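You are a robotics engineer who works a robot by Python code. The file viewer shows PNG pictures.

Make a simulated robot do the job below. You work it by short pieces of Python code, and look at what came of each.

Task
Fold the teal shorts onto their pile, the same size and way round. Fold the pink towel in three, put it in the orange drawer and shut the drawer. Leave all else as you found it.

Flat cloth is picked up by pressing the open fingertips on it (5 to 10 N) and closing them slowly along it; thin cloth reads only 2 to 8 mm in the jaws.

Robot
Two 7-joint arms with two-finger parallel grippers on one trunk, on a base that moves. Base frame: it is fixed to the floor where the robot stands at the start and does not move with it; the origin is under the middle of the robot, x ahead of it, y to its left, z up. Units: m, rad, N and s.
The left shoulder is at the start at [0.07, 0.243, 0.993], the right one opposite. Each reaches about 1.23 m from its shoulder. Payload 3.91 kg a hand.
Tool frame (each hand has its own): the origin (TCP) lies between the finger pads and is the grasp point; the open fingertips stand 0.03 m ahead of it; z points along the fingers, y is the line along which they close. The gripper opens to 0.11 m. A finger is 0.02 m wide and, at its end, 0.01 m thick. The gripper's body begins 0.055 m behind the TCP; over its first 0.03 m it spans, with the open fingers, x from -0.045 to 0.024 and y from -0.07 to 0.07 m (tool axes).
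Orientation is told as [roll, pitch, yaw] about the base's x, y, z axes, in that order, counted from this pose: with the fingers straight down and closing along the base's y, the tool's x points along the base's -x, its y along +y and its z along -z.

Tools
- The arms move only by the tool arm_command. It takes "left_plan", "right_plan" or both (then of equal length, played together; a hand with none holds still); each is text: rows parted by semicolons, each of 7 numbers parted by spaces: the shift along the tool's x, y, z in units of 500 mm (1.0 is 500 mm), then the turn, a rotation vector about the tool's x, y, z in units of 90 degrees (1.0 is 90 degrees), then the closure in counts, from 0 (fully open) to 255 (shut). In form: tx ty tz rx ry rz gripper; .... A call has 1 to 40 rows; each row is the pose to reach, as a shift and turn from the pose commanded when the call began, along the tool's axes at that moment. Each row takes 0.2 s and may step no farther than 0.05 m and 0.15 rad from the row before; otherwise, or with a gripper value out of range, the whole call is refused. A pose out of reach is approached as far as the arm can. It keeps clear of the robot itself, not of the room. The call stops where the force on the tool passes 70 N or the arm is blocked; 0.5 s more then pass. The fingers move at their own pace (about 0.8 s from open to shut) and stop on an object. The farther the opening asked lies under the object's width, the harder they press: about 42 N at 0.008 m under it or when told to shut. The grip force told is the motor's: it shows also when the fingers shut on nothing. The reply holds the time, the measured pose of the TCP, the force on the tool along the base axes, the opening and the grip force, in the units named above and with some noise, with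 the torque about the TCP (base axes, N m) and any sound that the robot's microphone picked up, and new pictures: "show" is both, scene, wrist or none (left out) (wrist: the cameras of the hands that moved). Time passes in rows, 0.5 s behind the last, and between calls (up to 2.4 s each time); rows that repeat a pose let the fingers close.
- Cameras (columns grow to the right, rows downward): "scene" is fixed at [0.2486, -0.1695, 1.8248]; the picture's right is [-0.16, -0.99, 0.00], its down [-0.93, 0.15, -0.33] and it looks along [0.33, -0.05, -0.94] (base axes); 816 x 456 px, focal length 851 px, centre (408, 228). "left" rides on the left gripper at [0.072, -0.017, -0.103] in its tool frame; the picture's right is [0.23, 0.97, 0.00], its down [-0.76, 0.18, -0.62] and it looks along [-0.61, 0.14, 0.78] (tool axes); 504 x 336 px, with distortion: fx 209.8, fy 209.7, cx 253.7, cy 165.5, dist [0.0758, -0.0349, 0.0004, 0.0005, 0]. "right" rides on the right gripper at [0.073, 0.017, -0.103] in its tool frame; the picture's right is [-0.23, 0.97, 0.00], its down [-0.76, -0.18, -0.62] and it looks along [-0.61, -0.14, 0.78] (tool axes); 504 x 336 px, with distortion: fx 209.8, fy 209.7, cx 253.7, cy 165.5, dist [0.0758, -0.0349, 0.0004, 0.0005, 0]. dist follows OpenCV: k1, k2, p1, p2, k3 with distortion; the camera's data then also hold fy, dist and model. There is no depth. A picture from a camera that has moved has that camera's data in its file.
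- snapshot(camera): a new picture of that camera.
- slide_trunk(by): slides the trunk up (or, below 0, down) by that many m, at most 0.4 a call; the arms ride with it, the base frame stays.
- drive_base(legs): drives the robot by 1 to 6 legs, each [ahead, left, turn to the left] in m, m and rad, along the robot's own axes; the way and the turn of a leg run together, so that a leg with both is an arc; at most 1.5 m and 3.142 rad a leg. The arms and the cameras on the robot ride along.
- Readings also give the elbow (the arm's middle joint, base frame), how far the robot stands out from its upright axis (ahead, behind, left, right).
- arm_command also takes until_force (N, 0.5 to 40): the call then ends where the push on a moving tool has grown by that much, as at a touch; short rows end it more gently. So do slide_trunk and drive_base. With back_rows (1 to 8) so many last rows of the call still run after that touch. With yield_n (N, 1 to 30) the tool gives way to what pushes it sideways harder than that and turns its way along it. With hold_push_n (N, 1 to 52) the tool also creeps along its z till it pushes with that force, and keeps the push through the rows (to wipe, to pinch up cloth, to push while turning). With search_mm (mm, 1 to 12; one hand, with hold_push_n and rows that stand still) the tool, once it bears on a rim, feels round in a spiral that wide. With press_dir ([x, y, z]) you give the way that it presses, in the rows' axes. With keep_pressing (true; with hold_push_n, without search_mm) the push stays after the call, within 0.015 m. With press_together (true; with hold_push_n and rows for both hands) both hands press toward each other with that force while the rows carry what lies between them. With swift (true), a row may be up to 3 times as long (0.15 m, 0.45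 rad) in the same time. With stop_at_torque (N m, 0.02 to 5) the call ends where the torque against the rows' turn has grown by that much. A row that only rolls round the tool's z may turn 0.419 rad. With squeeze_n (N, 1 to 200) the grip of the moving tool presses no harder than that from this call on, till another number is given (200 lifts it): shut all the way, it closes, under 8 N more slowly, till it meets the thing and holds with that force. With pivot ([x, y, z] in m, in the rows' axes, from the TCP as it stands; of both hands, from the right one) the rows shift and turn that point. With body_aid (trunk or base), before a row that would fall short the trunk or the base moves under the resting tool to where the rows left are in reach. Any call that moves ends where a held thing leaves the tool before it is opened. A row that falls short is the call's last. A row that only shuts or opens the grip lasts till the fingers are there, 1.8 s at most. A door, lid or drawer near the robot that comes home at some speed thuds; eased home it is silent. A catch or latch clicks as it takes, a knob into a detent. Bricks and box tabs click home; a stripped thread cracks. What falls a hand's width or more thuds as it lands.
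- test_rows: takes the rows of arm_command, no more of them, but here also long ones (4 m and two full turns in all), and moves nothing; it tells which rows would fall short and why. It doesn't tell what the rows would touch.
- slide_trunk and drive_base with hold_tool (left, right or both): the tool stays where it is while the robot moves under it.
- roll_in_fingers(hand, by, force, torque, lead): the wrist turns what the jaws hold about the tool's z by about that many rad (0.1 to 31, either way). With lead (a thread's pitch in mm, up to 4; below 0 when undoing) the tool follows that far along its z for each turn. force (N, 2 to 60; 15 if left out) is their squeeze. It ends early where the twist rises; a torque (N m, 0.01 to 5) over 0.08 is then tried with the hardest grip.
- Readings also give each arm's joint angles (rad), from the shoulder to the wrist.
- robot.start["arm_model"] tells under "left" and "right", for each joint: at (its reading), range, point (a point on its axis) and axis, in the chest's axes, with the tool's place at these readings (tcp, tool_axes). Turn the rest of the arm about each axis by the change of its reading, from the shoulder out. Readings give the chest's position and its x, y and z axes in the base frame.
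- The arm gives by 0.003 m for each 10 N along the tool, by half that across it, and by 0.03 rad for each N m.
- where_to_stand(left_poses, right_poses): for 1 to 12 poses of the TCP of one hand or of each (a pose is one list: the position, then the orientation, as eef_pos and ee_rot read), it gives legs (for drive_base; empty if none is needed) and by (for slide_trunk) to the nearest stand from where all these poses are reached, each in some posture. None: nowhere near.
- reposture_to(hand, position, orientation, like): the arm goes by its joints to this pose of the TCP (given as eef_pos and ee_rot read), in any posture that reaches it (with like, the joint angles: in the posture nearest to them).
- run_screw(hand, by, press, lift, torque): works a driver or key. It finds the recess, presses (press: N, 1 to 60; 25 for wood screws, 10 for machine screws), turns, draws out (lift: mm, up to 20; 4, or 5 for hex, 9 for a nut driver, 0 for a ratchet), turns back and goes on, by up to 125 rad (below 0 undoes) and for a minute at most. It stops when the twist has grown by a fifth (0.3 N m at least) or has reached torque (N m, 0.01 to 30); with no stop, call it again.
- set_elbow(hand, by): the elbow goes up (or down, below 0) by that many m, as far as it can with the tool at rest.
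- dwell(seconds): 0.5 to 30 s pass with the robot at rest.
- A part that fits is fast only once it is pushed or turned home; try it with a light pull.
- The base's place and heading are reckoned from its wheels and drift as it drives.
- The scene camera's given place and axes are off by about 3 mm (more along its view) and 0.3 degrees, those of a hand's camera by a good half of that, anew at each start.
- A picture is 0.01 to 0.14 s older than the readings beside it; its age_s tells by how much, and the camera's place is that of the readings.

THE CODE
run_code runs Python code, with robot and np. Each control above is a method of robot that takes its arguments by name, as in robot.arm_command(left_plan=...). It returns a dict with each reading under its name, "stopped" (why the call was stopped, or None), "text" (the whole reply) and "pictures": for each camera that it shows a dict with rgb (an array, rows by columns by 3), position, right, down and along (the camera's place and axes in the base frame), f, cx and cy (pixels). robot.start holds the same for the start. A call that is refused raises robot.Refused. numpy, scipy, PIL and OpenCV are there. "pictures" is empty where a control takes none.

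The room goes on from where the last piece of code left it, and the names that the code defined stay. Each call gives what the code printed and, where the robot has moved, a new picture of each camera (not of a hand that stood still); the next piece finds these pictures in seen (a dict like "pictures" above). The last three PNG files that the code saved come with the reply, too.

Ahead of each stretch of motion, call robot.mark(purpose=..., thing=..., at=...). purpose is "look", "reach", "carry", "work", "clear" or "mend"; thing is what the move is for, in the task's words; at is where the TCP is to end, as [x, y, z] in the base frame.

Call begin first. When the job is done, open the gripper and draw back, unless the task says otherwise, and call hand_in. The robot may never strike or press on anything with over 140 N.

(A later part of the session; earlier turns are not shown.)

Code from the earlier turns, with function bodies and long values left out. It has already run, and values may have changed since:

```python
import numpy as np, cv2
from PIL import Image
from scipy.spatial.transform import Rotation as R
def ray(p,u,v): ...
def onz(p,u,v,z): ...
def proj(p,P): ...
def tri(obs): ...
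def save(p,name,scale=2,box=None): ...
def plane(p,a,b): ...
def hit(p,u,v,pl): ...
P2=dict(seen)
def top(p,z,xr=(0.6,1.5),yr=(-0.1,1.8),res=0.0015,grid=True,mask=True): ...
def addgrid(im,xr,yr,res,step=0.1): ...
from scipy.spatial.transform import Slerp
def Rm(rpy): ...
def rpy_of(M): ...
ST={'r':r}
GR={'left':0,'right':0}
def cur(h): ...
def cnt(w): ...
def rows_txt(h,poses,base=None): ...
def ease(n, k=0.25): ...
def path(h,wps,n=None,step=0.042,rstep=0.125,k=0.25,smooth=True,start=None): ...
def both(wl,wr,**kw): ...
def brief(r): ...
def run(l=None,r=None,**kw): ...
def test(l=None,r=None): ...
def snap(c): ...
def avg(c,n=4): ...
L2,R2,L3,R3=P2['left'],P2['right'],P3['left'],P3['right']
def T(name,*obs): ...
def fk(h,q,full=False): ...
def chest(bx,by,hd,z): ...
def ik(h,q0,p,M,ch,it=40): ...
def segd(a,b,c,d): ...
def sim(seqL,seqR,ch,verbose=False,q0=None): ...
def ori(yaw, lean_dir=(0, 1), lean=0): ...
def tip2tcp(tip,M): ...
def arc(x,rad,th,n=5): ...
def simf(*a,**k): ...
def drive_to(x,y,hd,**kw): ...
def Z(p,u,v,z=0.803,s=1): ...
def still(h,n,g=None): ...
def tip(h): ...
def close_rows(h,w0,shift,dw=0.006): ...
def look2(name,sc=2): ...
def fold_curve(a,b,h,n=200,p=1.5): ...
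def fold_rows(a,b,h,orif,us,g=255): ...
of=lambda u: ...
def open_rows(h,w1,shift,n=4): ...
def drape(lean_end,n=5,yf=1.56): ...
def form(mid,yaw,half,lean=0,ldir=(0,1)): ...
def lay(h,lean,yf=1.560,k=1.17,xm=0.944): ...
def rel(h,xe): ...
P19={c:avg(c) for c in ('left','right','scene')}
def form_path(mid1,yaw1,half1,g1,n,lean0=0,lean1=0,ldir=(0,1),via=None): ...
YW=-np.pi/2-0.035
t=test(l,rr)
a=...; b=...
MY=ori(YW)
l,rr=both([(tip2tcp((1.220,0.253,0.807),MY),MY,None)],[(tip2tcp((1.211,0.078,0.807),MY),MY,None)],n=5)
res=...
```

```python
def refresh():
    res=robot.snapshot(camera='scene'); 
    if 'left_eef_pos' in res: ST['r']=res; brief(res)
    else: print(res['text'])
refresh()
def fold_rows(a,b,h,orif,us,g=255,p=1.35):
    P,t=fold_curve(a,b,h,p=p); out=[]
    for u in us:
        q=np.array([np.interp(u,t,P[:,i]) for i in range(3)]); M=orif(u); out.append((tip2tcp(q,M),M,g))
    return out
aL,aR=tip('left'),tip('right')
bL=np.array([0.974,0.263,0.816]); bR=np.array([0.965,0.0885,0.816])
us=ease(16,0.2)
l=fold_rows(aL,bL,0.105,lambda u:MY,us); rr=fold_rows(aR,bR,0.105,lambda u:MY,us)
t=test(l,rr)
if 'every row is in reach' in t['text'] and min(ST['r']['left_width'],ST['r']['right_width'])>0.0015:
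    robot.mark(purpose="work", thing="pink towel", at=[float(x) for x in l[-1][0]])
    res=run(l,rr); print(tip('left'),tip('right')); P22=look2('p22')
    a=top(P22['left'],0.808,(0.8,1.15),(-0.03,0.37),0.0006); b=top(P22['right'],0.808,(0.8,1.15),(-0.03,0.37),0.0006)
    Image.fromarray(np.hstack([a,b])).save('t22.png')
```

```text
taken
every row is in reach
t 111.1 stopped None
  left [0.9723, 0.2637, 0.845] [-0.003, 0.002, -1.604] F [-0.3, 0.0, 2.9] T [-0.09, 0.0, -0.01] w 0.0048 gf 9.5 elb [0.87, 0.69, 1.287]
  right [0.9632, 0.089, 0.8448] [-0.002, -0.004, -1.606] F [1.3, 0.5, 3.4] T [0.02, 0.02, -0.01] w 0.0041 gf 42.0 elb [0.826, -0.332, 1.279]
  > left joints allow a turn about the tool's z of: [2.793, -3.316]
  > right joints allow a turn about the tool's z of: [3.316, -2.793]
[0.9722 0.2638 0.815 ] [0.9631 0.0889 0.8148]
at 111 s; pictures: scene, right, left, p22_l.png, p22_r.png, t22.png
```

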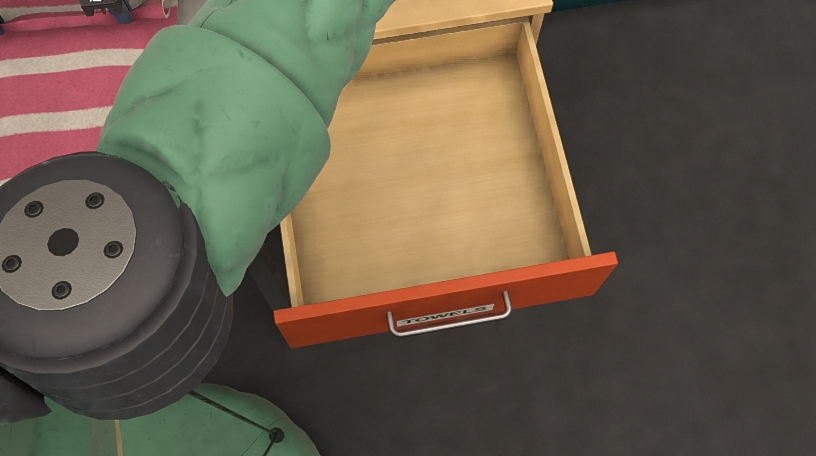

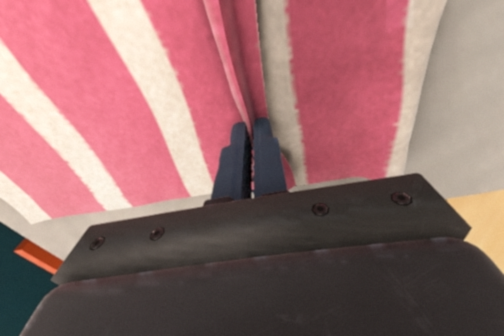

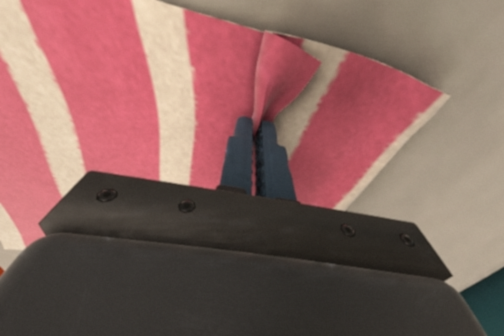

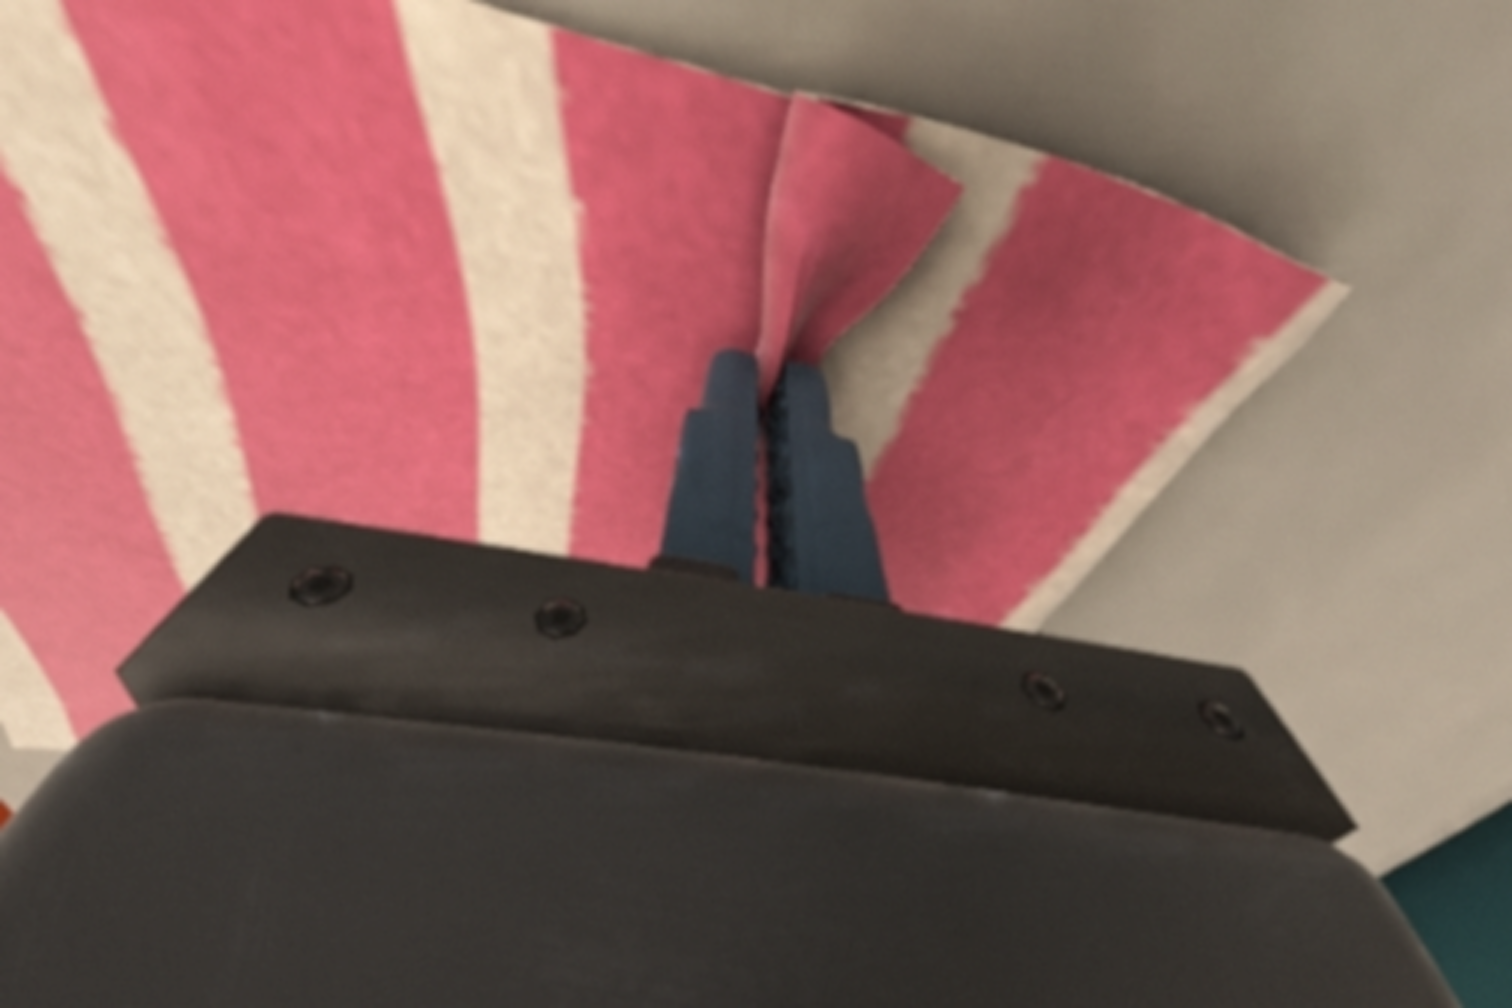

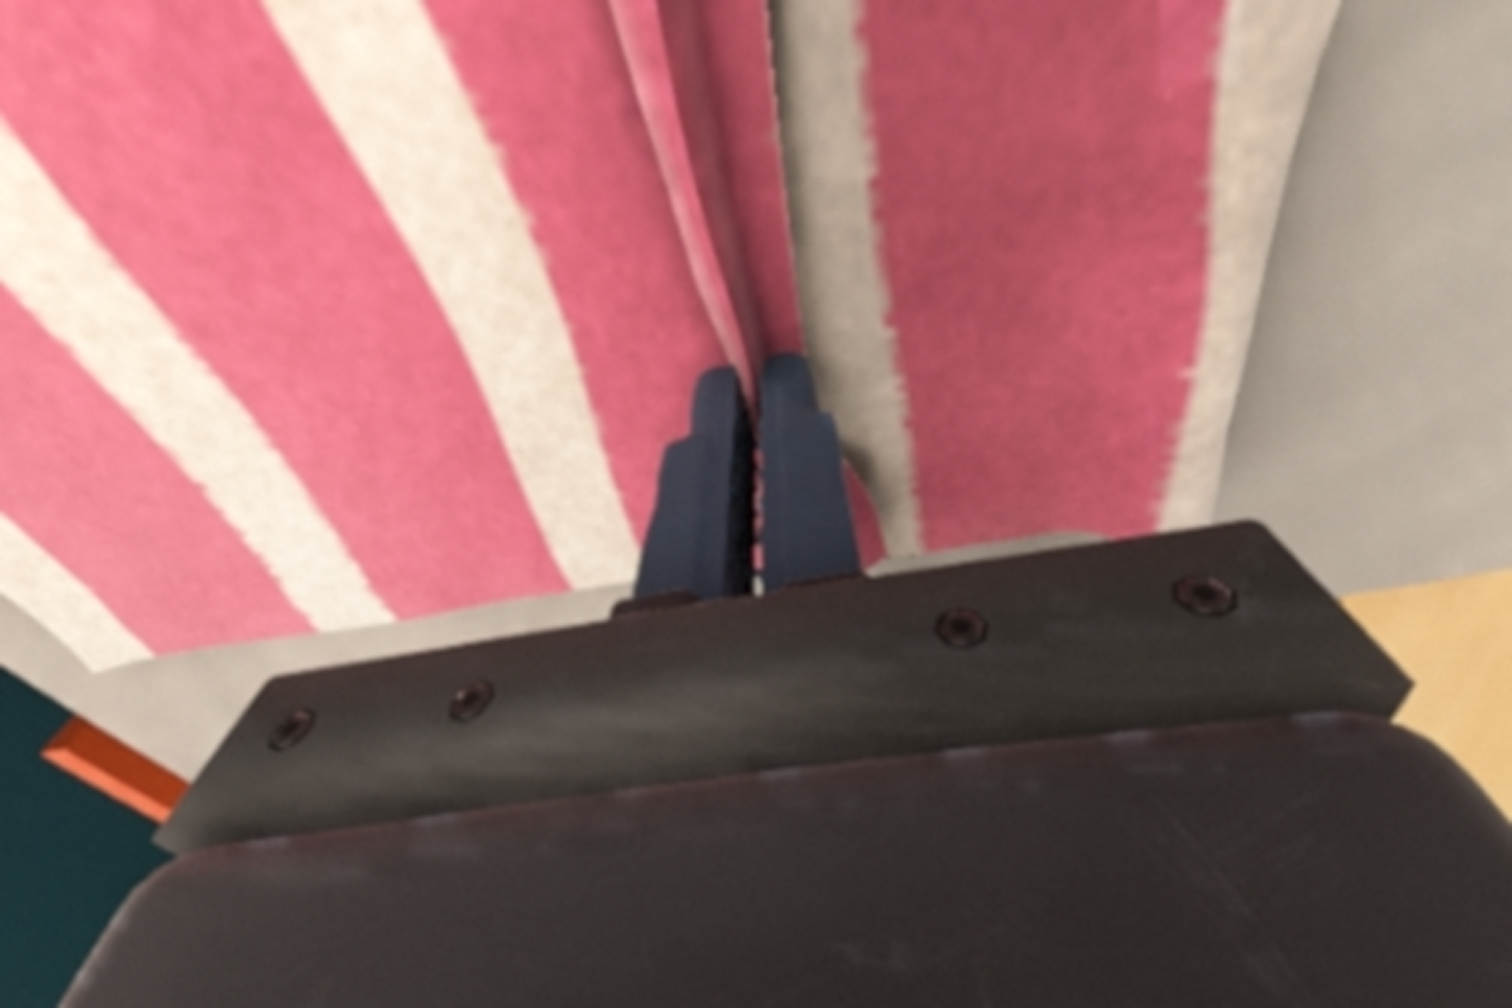

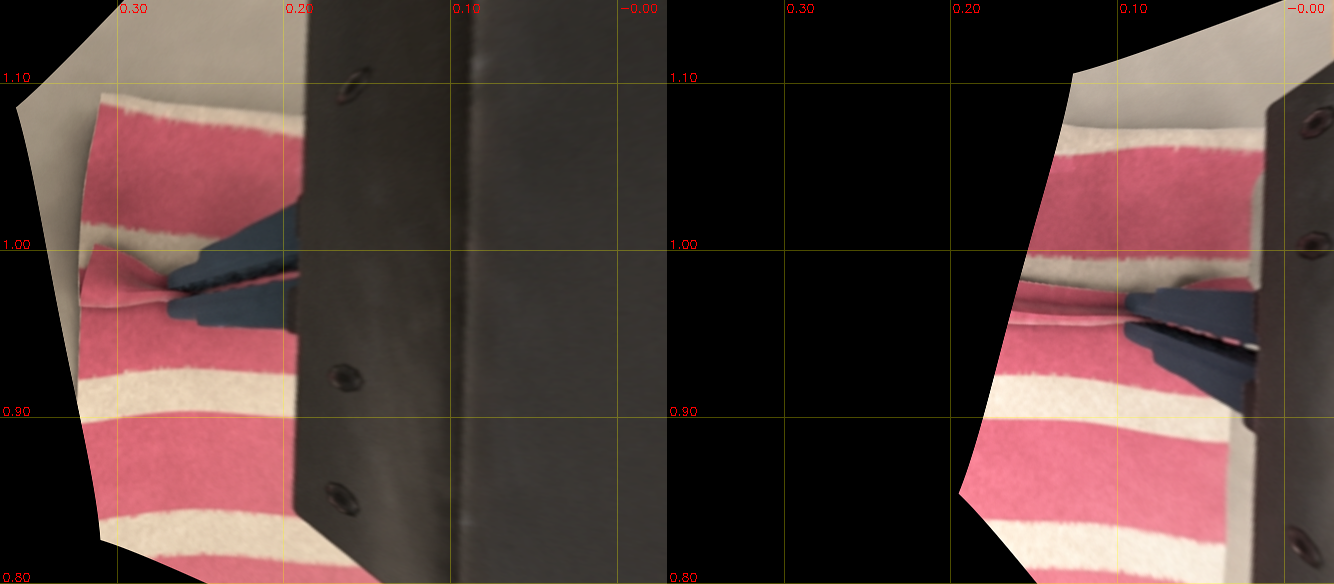

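```python
def release_wipe(h,sgn,zw,end,gend):
    t0=tip(h); M=cur(h)[1]; ax=np.array([np.cos(-0.035),np.sin(-0.035),0])*sgn   # direction of the wipe
    rows=[]
    for f in (0.3,0.65,1.0):
        rows.append((tip2tcp(t0-ax*0.012*f+[0,0,0.005*min(1,f*2)],M),M,cnt(0.085*f)))
    rows.append(rows[-1])
    s=t0-ax*0.012; s[2]=zw
    rows.append((tip2tcp(s+[0,0,0.003],M),M,cnt(0.085))); rows.append((tip2tcp(s+ax*0.006,M),M,cnt(0.085)))
    for d in np.linspace(0.02,0.11,7): rows.append((tip2tcp(s+ax*d,M),M,cnt(0.085)))
    rows+=path(h,[(tip2tcp(s+ax*0.135+[0,0,0.02],M),M,None),(tip2tcp(end,MY),MY,gend)],n=6,start=rows[-1],k=0)
    return rows
l=release_wipe('left',-1,0.8085,(0.765,0.275,0.88),cnt(0.045)); rr=release_wipe('right',-1,0.8085,(0.757,0.10,0.88),cnt(0.045))
t=test(l,rr)
if 'every row is in reach' in t['text']:
    robot.mark(purpose="work", thing="pink towel", at=[float(x) for x in l[-1][0]])
    res=run(l,rr); print(tip('left'),tip('right')); P23=look2('p23')
    a=top(P23['left'],0.804,(0.64,1.12),(-0.03,0.37),0.0006); b=top(P23['right'],0.804,(0.64,1.12),(-0.03,0.37),0.0006)
    Image.fromarray(np.hstack([a,b])).save('t23.png')
```

```text
every row is in reach
t 116.0 stopped None
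  left [0.7649, 0.2754, 0.9097] [0.0, 0.002, -1.604] F [-0.2, 0.2, -0.2] T [-0.03, -0.02, -0.01] w 0.0451 gf 0.2 elb [0.852, 0.727, 1.298]
  right [0.7579, 0.0991, 0.9094] [-0.003, -0.004, -1.607] F [0.6, -0.2, -0.4] T [0.02, 0.08, 0.0] w 0.0446 gf 0.1 elb [0.803, -0.364, 1.284]
  > left joints allow a turn about the tool's z of: [3.491, -2.967]
  > right joints allow a turn about the tool's z of: [2.967, -3.491]
[0.7649 0.2755 0.8797] [0.7578 0.099  0.8794]
at 116 s; pictures: scene, right, left, p23_l.png, p23_r.png, t23.png
```

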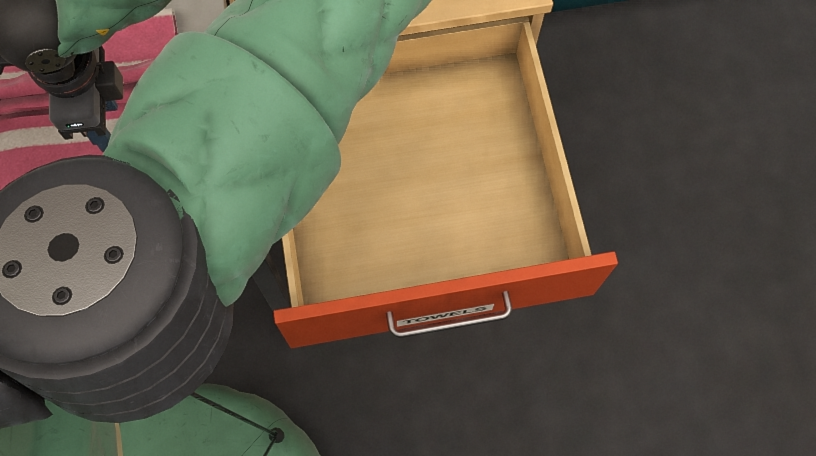

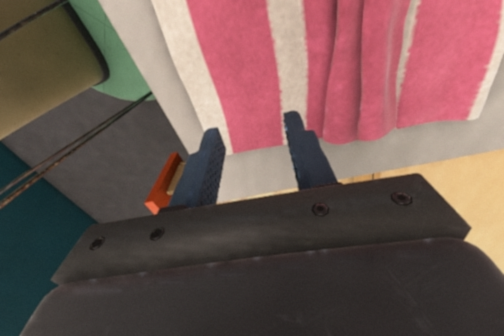

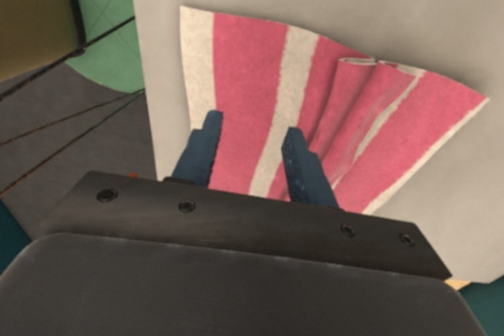

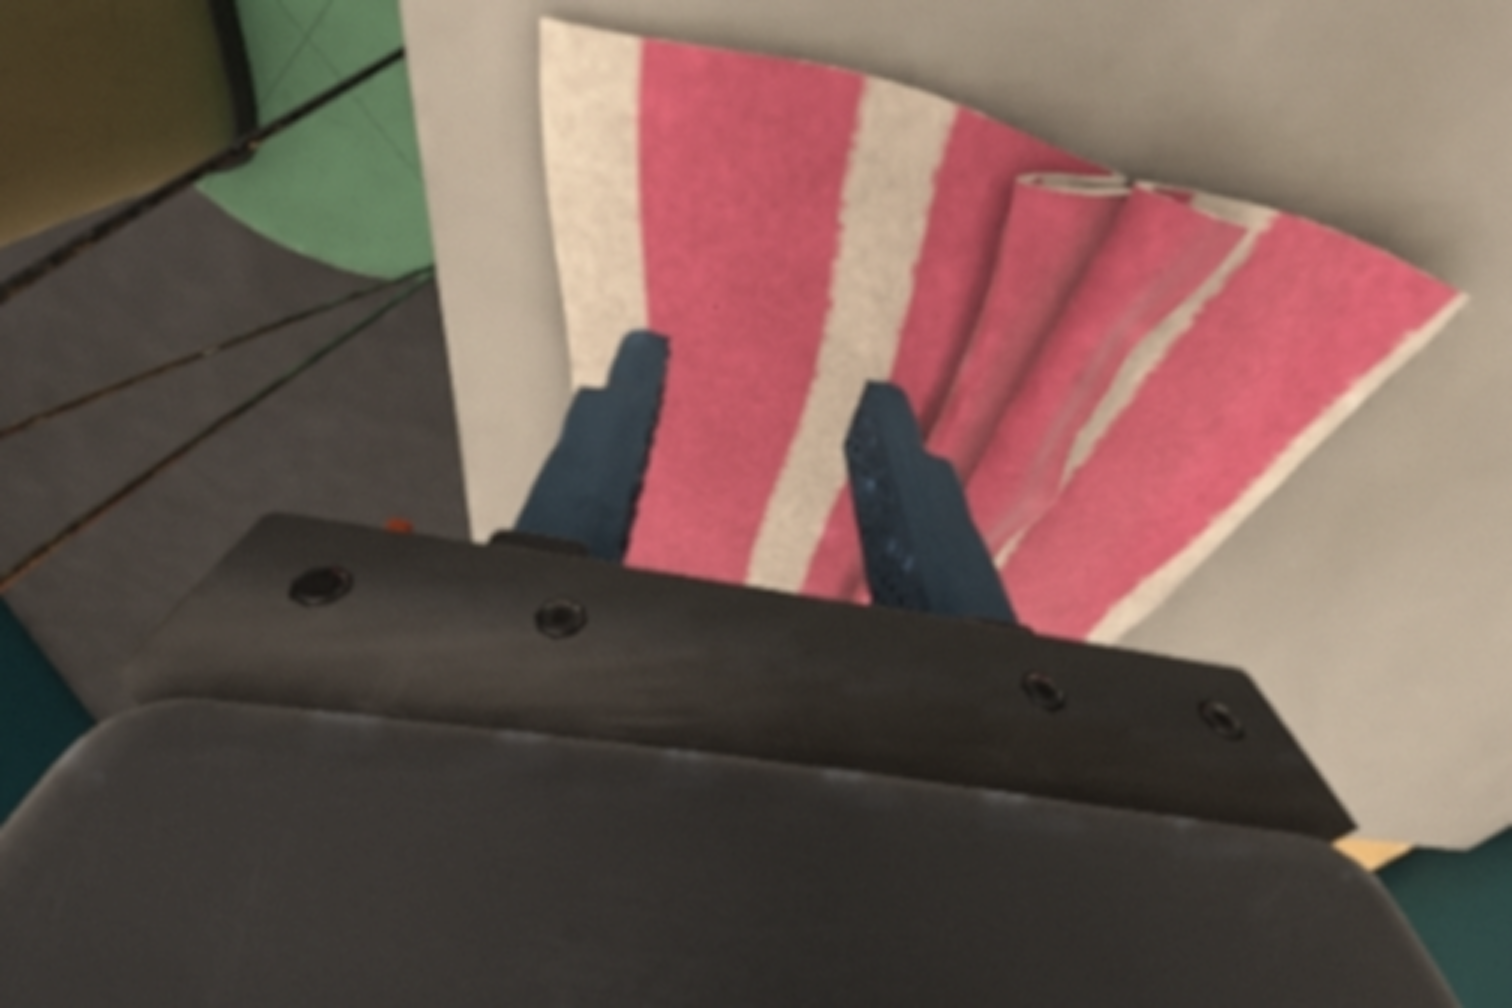

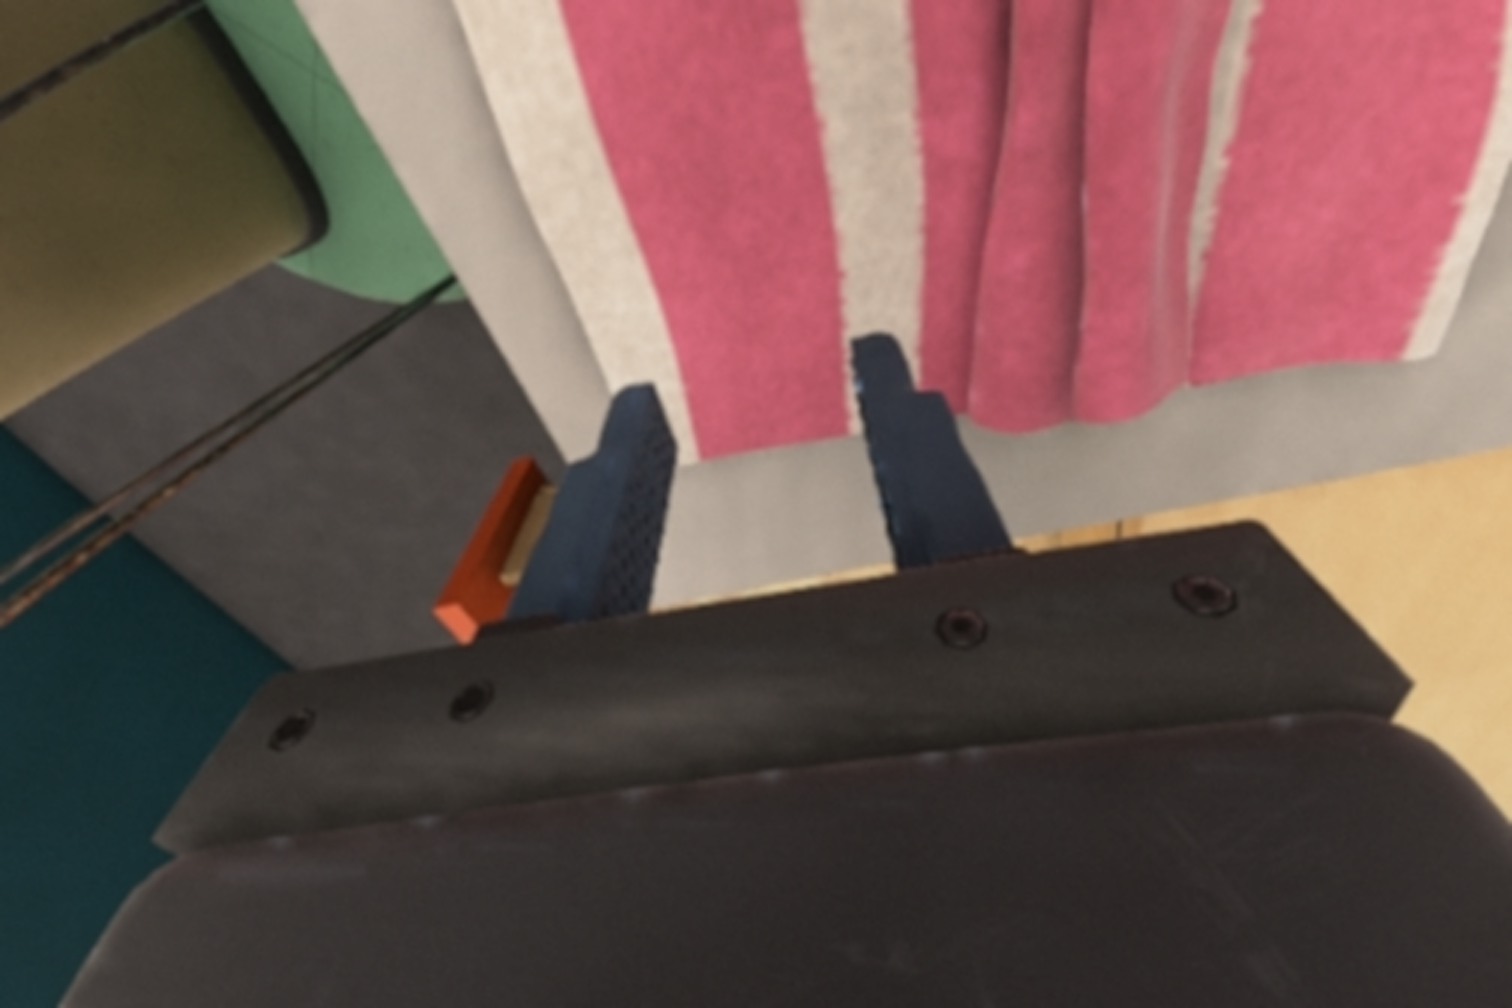

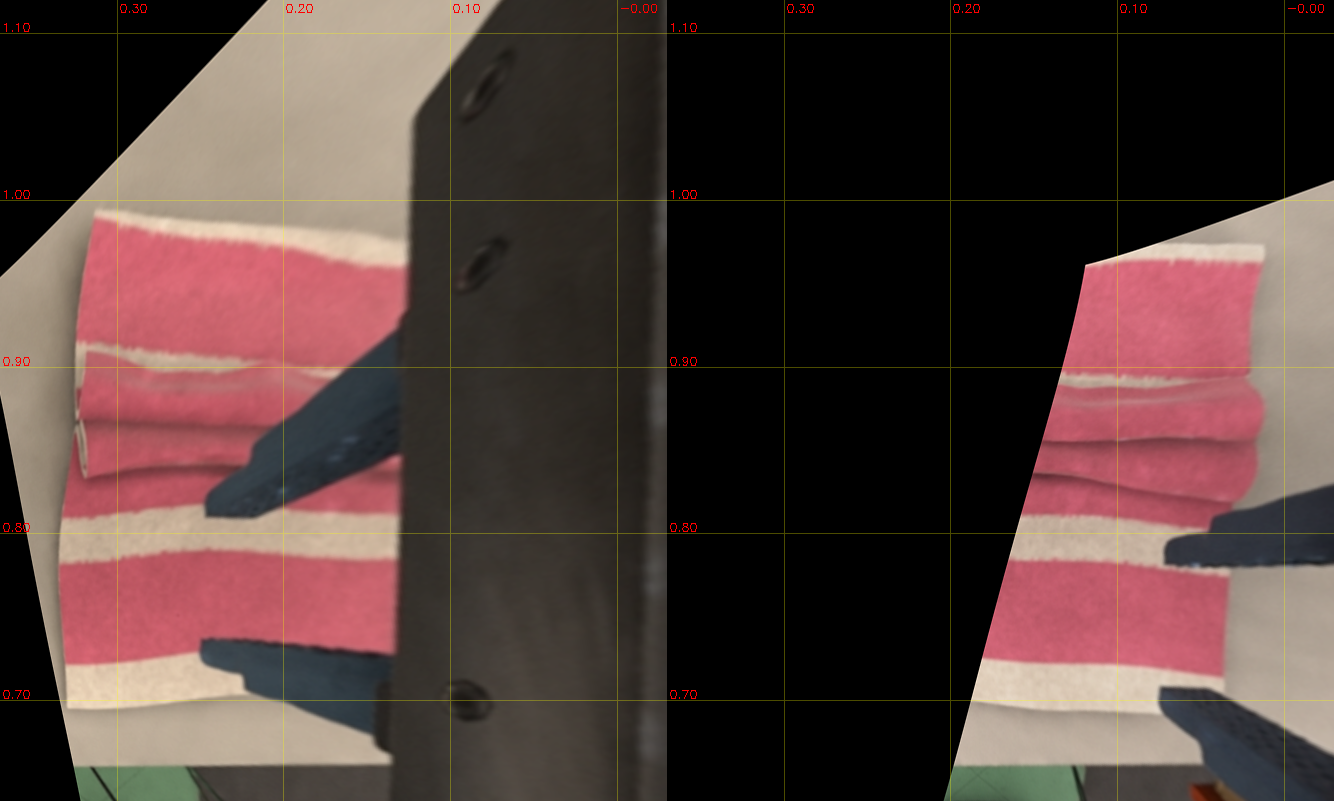

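```python
g4=cnt(0.004)
l,rr=both([(tip2tcp((0.90,0.262,0.86),MY),MY,g4),(tip2tcp((0.926,0.258,0.812),MY),MY,g4)],[(tip2tcp((0.892,0.087,0.86),MY),MY,g4),(tip2tcp((0.918,0.083,0.812),MY),MY,g4)],n=8)
t=test(l,rr)
if 'every row is in reach' in t['text']:
    robot.mark(purpose="mend", thing="pink towel", at=[1.026,0.255,0.837])
    res=run(l,rr); print(tip('left'),tip('right'))
    res=run(still('left',4),still('right',4),hold_push_n=5); print(tip('left'),tip('right'))
    if min(res['left_contact_force'][2],res['right_contact_force'][2])>2.5:
        d=np.array([0.10,-0.0035,0])
        l,rr=both([(cur('left')[0]+d,None,None)],[(cur('right')[0]+d,None,None)],n=9)
        res=run(l,rr,hold_push_n=5); print(tip('left'),tip('right'))
    P24=look2('p24')
    a=top(P24['left'],0.806,(0.64,1.12),(-0.03,0.37),0.0006); b=top(P24['right'],0.806,(0.64,1.12),(-0.03,0.37),0.0006)
    Image.fromarray(np.hstack([a,b])).save('t24.png')
```

```text
every row is in reach
t 118.4 stopped None
  left [0.9262, 0.257, 0.8412] [-0.002, -0.002, -1.609] F [0.2, 0.4, -0.1] T [-0.05, 0.02, -0.01] w 0.0037 gf 0.0 elb [0.868, 0.693, 1.28]
  right [0.918, 0.084, 0.8422] [-0.002, 0.007, -1.607] F [0.4, -0.1, -0.3] T [0.02, 0.07, 0.0] w 0.0037 gf 0.0 elb [0.814, -0.348, 1.275]
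  > left joints allow a turn about the tool's z of: [2.967, -3.84]
  > right joints allow a turn about the tool's z of: [3.316, -2.967]
[0.9261 0.2569 0.8112] [0.9179 0.0842 0.8122]
t 119.5 stopped None
  left [0.9258, 0.257, 0.8369] [-0.002, -0.002, -1.609] F [0.8, 0.0, 3.8] T [0.02, 0.01, -0.01] w 0.0037 gf 0.0 elb [0.868, 0.692, 1.277]
  right [0.9181, 0.0839, 0.837] [-0.002, 0.007, -1.607] F [-0.2, -0.9, 4.0] T [-0.01, 0.12, -0.01] w 0.0037 gf 0.1 elb [0.814, -0.347, 1.272]
  > left joints allow a turn about the tool's z of: [2.967, -3.84]
  > right joints allow a turn about the tool's z of: [3.316, -2.967]
[0.9257 0.2569 0.8069] [0.918  0.0841 0.807 ]
t 121.7 stopped None
  left [1.0256, 0.2536, 0.8366] [-0.005, -0.002, -1.607] F [-1.6, 0.6, 4.0] T [-0.04, 0.07, -0.01] w 0.0039 gf 0.2 elb [0.876, 0.672, 1.272]
  right [1.0177, 0.0805, 0.8371] [-0.005, 0.007, -1.607] F [-1.4, -0.5, 3.7] T [0.03, 0.08, 0.0] w 0.0037 gf 0.1 elb [0.83, -0.324, 1.271]
  > left joints allow a turn about the tool's z of: [2.618, -3.316]
  > right joints allow a turn about the tool's z of: [3.316, -2.618]
[1.0254 0.2535 0.8066] [1.0176 0.0807 0.8071]
at 122 s; pictures: scene, right, left, p24_l.png, p24_r.png, t24.png
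```

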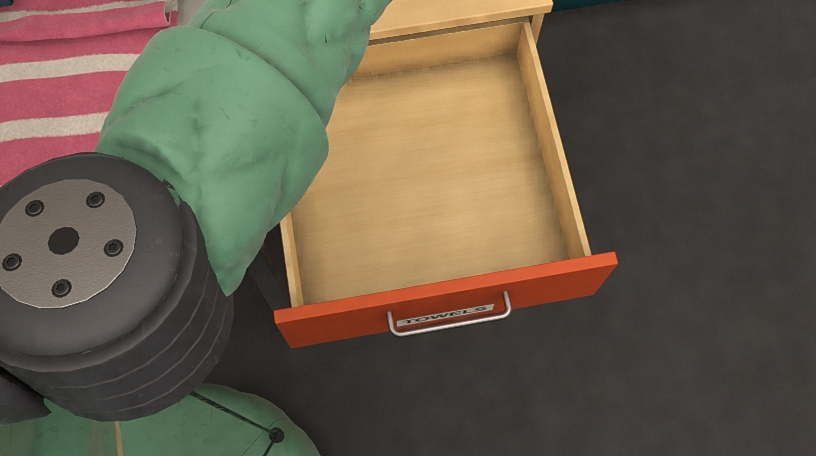

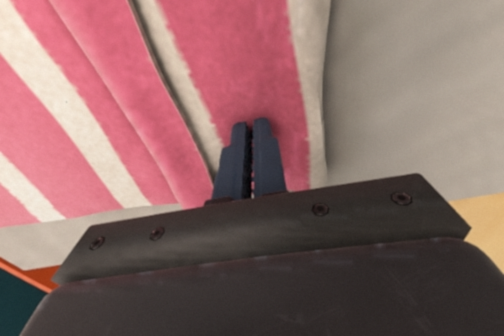

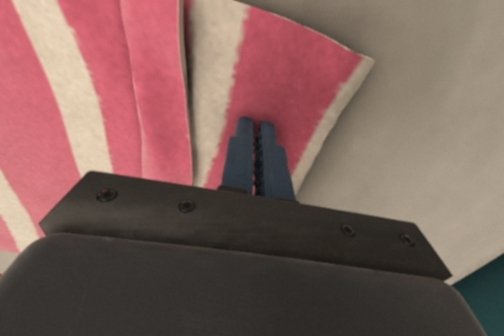

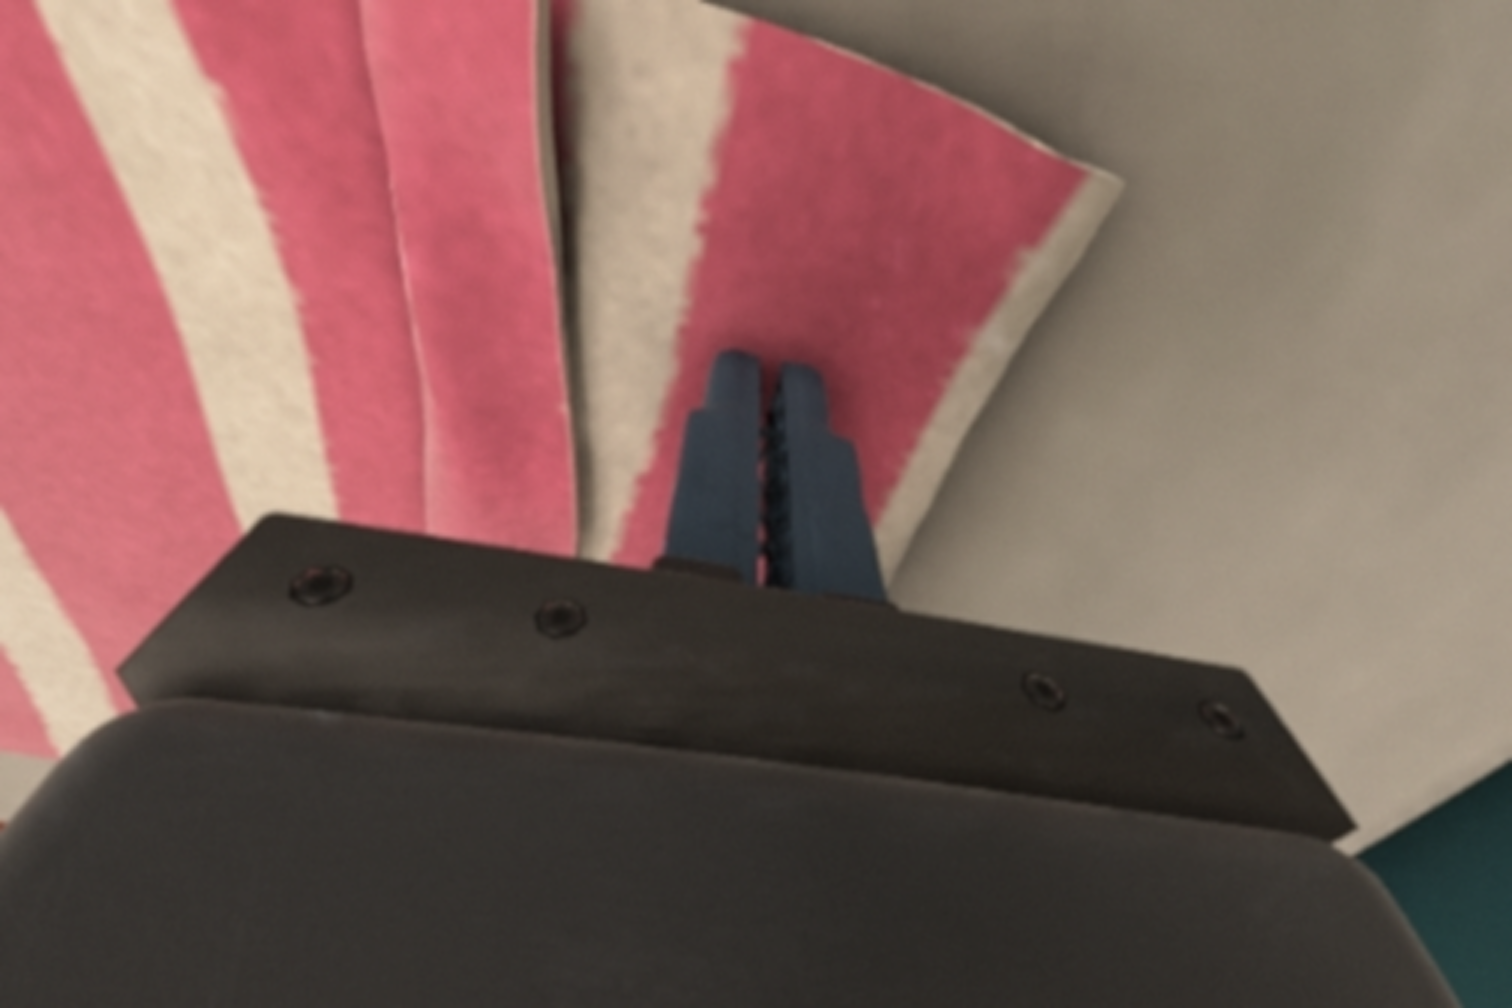

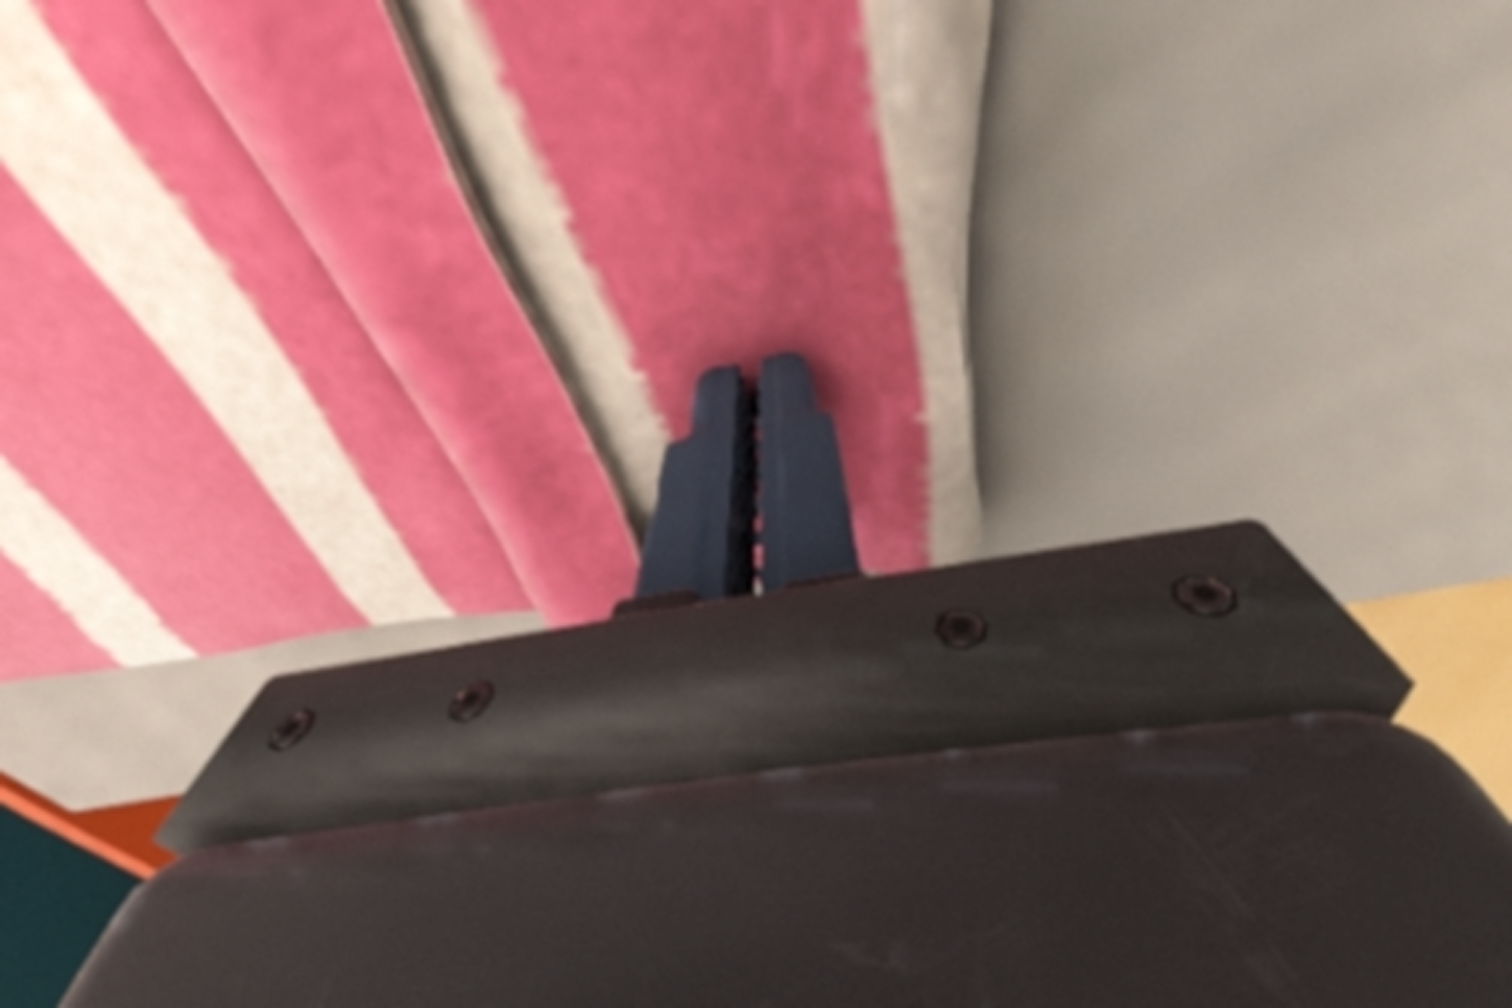

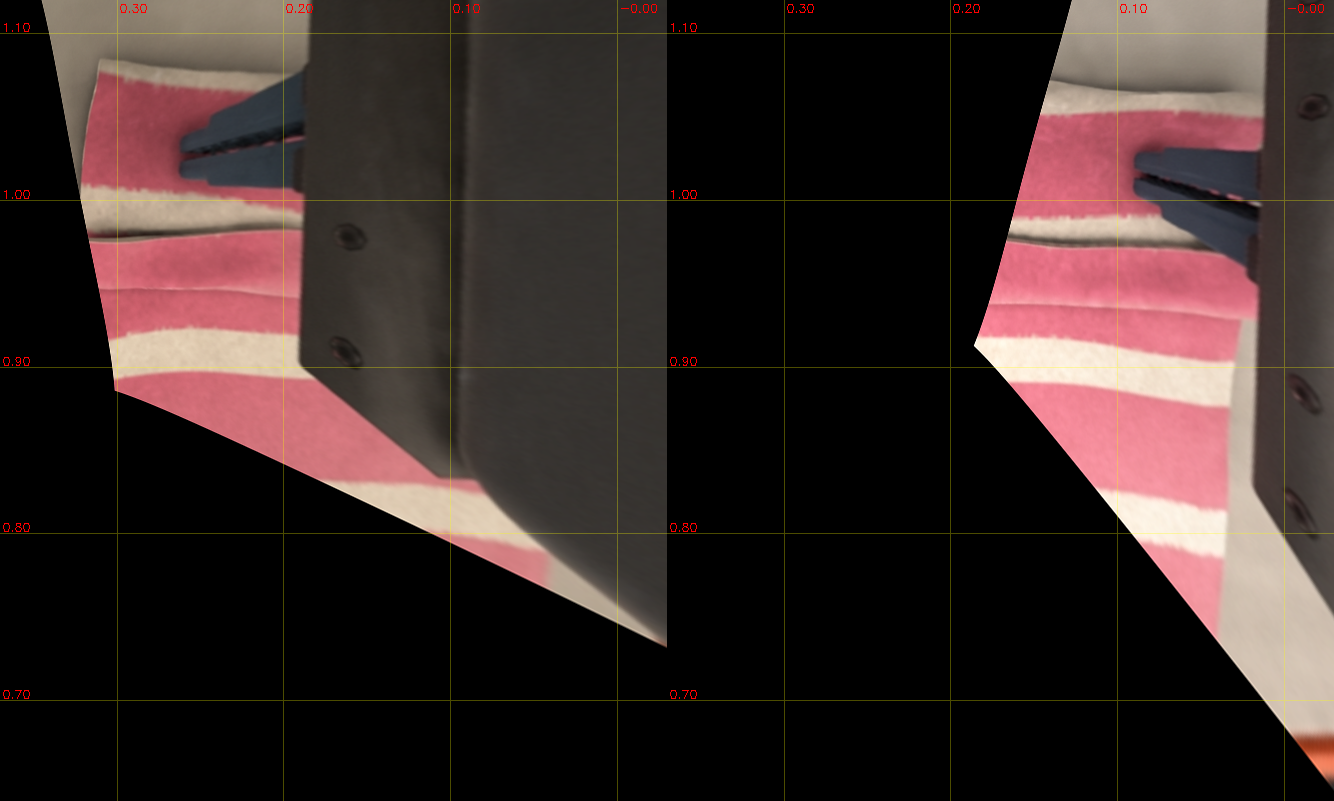

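```python
AX=np.array([np.cos(-0.035),np.sin(-0.035),0.])
def pin_spread(h,sgn,w1=0.108,n=12,lift=0.003):
    # sgn: direction (along AX) in which the free finger travels
    p,M=cur(h); w0=ST['r'][h+'_width']; t0=tip(h); a=-sgn*AX; P=t0+a*(w0/2+0.005); rows=[]
    for w in np.linspace(w0,w1,n+1)[1:]:
        ph=min(0.06,lift/(w+0.01)); Q=R.from_rotvec(np.array([-a[1],a[0],0])*ph).as_matrix()
        Mi=Q@M; rows.append((tip2tcp(P-Q@a*(w/2+0.005),Mi),Mi,cnt(w)))
    return rows+[rows[-1]]
l=pin_spread('left',-1); rr=pin_spread('right',-1)
print(l[0][0],l[-1][0],rpy_of(l[-1][1]))
robot.mark(purpose="mend", thing="pink towel", at=[float(x) for x in l[-1][0]])
res=run(l,rr,hold_push_n=6); print(tip('left'),tip('right'))
P25=look2('p25')
a=top(P25['left'],0.806,(0.76,1.12),(-0.03,0.37),0.0006); b=top(P25['right'],0.806,(0.76,1.12),(-0.03,0.37),0.0006)
Image.fromarray(np.hstack([a,b])).save('t25.png')
```

```text
[1.0231 0.2537 0.8372] [0.9744 0.2554 0.8381] [-0.0304 -0.002  -1.6069]
t 124.6 stopped None
  left [0.9761, 0.2557, 0.8369] [-0.017, -0.004, -1.608] F [2.2, 0.0, 5.8] T [-0.04, -0.28, -0.01] w 0.1074 gf 0.1 elb [0.868, 0.688, 1.268]
  right [0.9673, 0.0822, 0.837] [-0.016, 0.003, -1.606] F [2.1, 0.8, 5.8] T [0.08, -0.21, 0.02] w 0.1076 gf 0.1 elb [0.82, -0.338, 1.267]
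  > left joints allow a turn about the tool's z of: [2.793, -3.316]
  > right joints allow a turn about the tool's z of: [3.316, -2.793]
[0.9756 0.2556 0.8069] [0.9668 0.0823 0.807 ]
at 125 s; pictures: scene, right, left, p25_l.png, p25_r.png, t25.png
```

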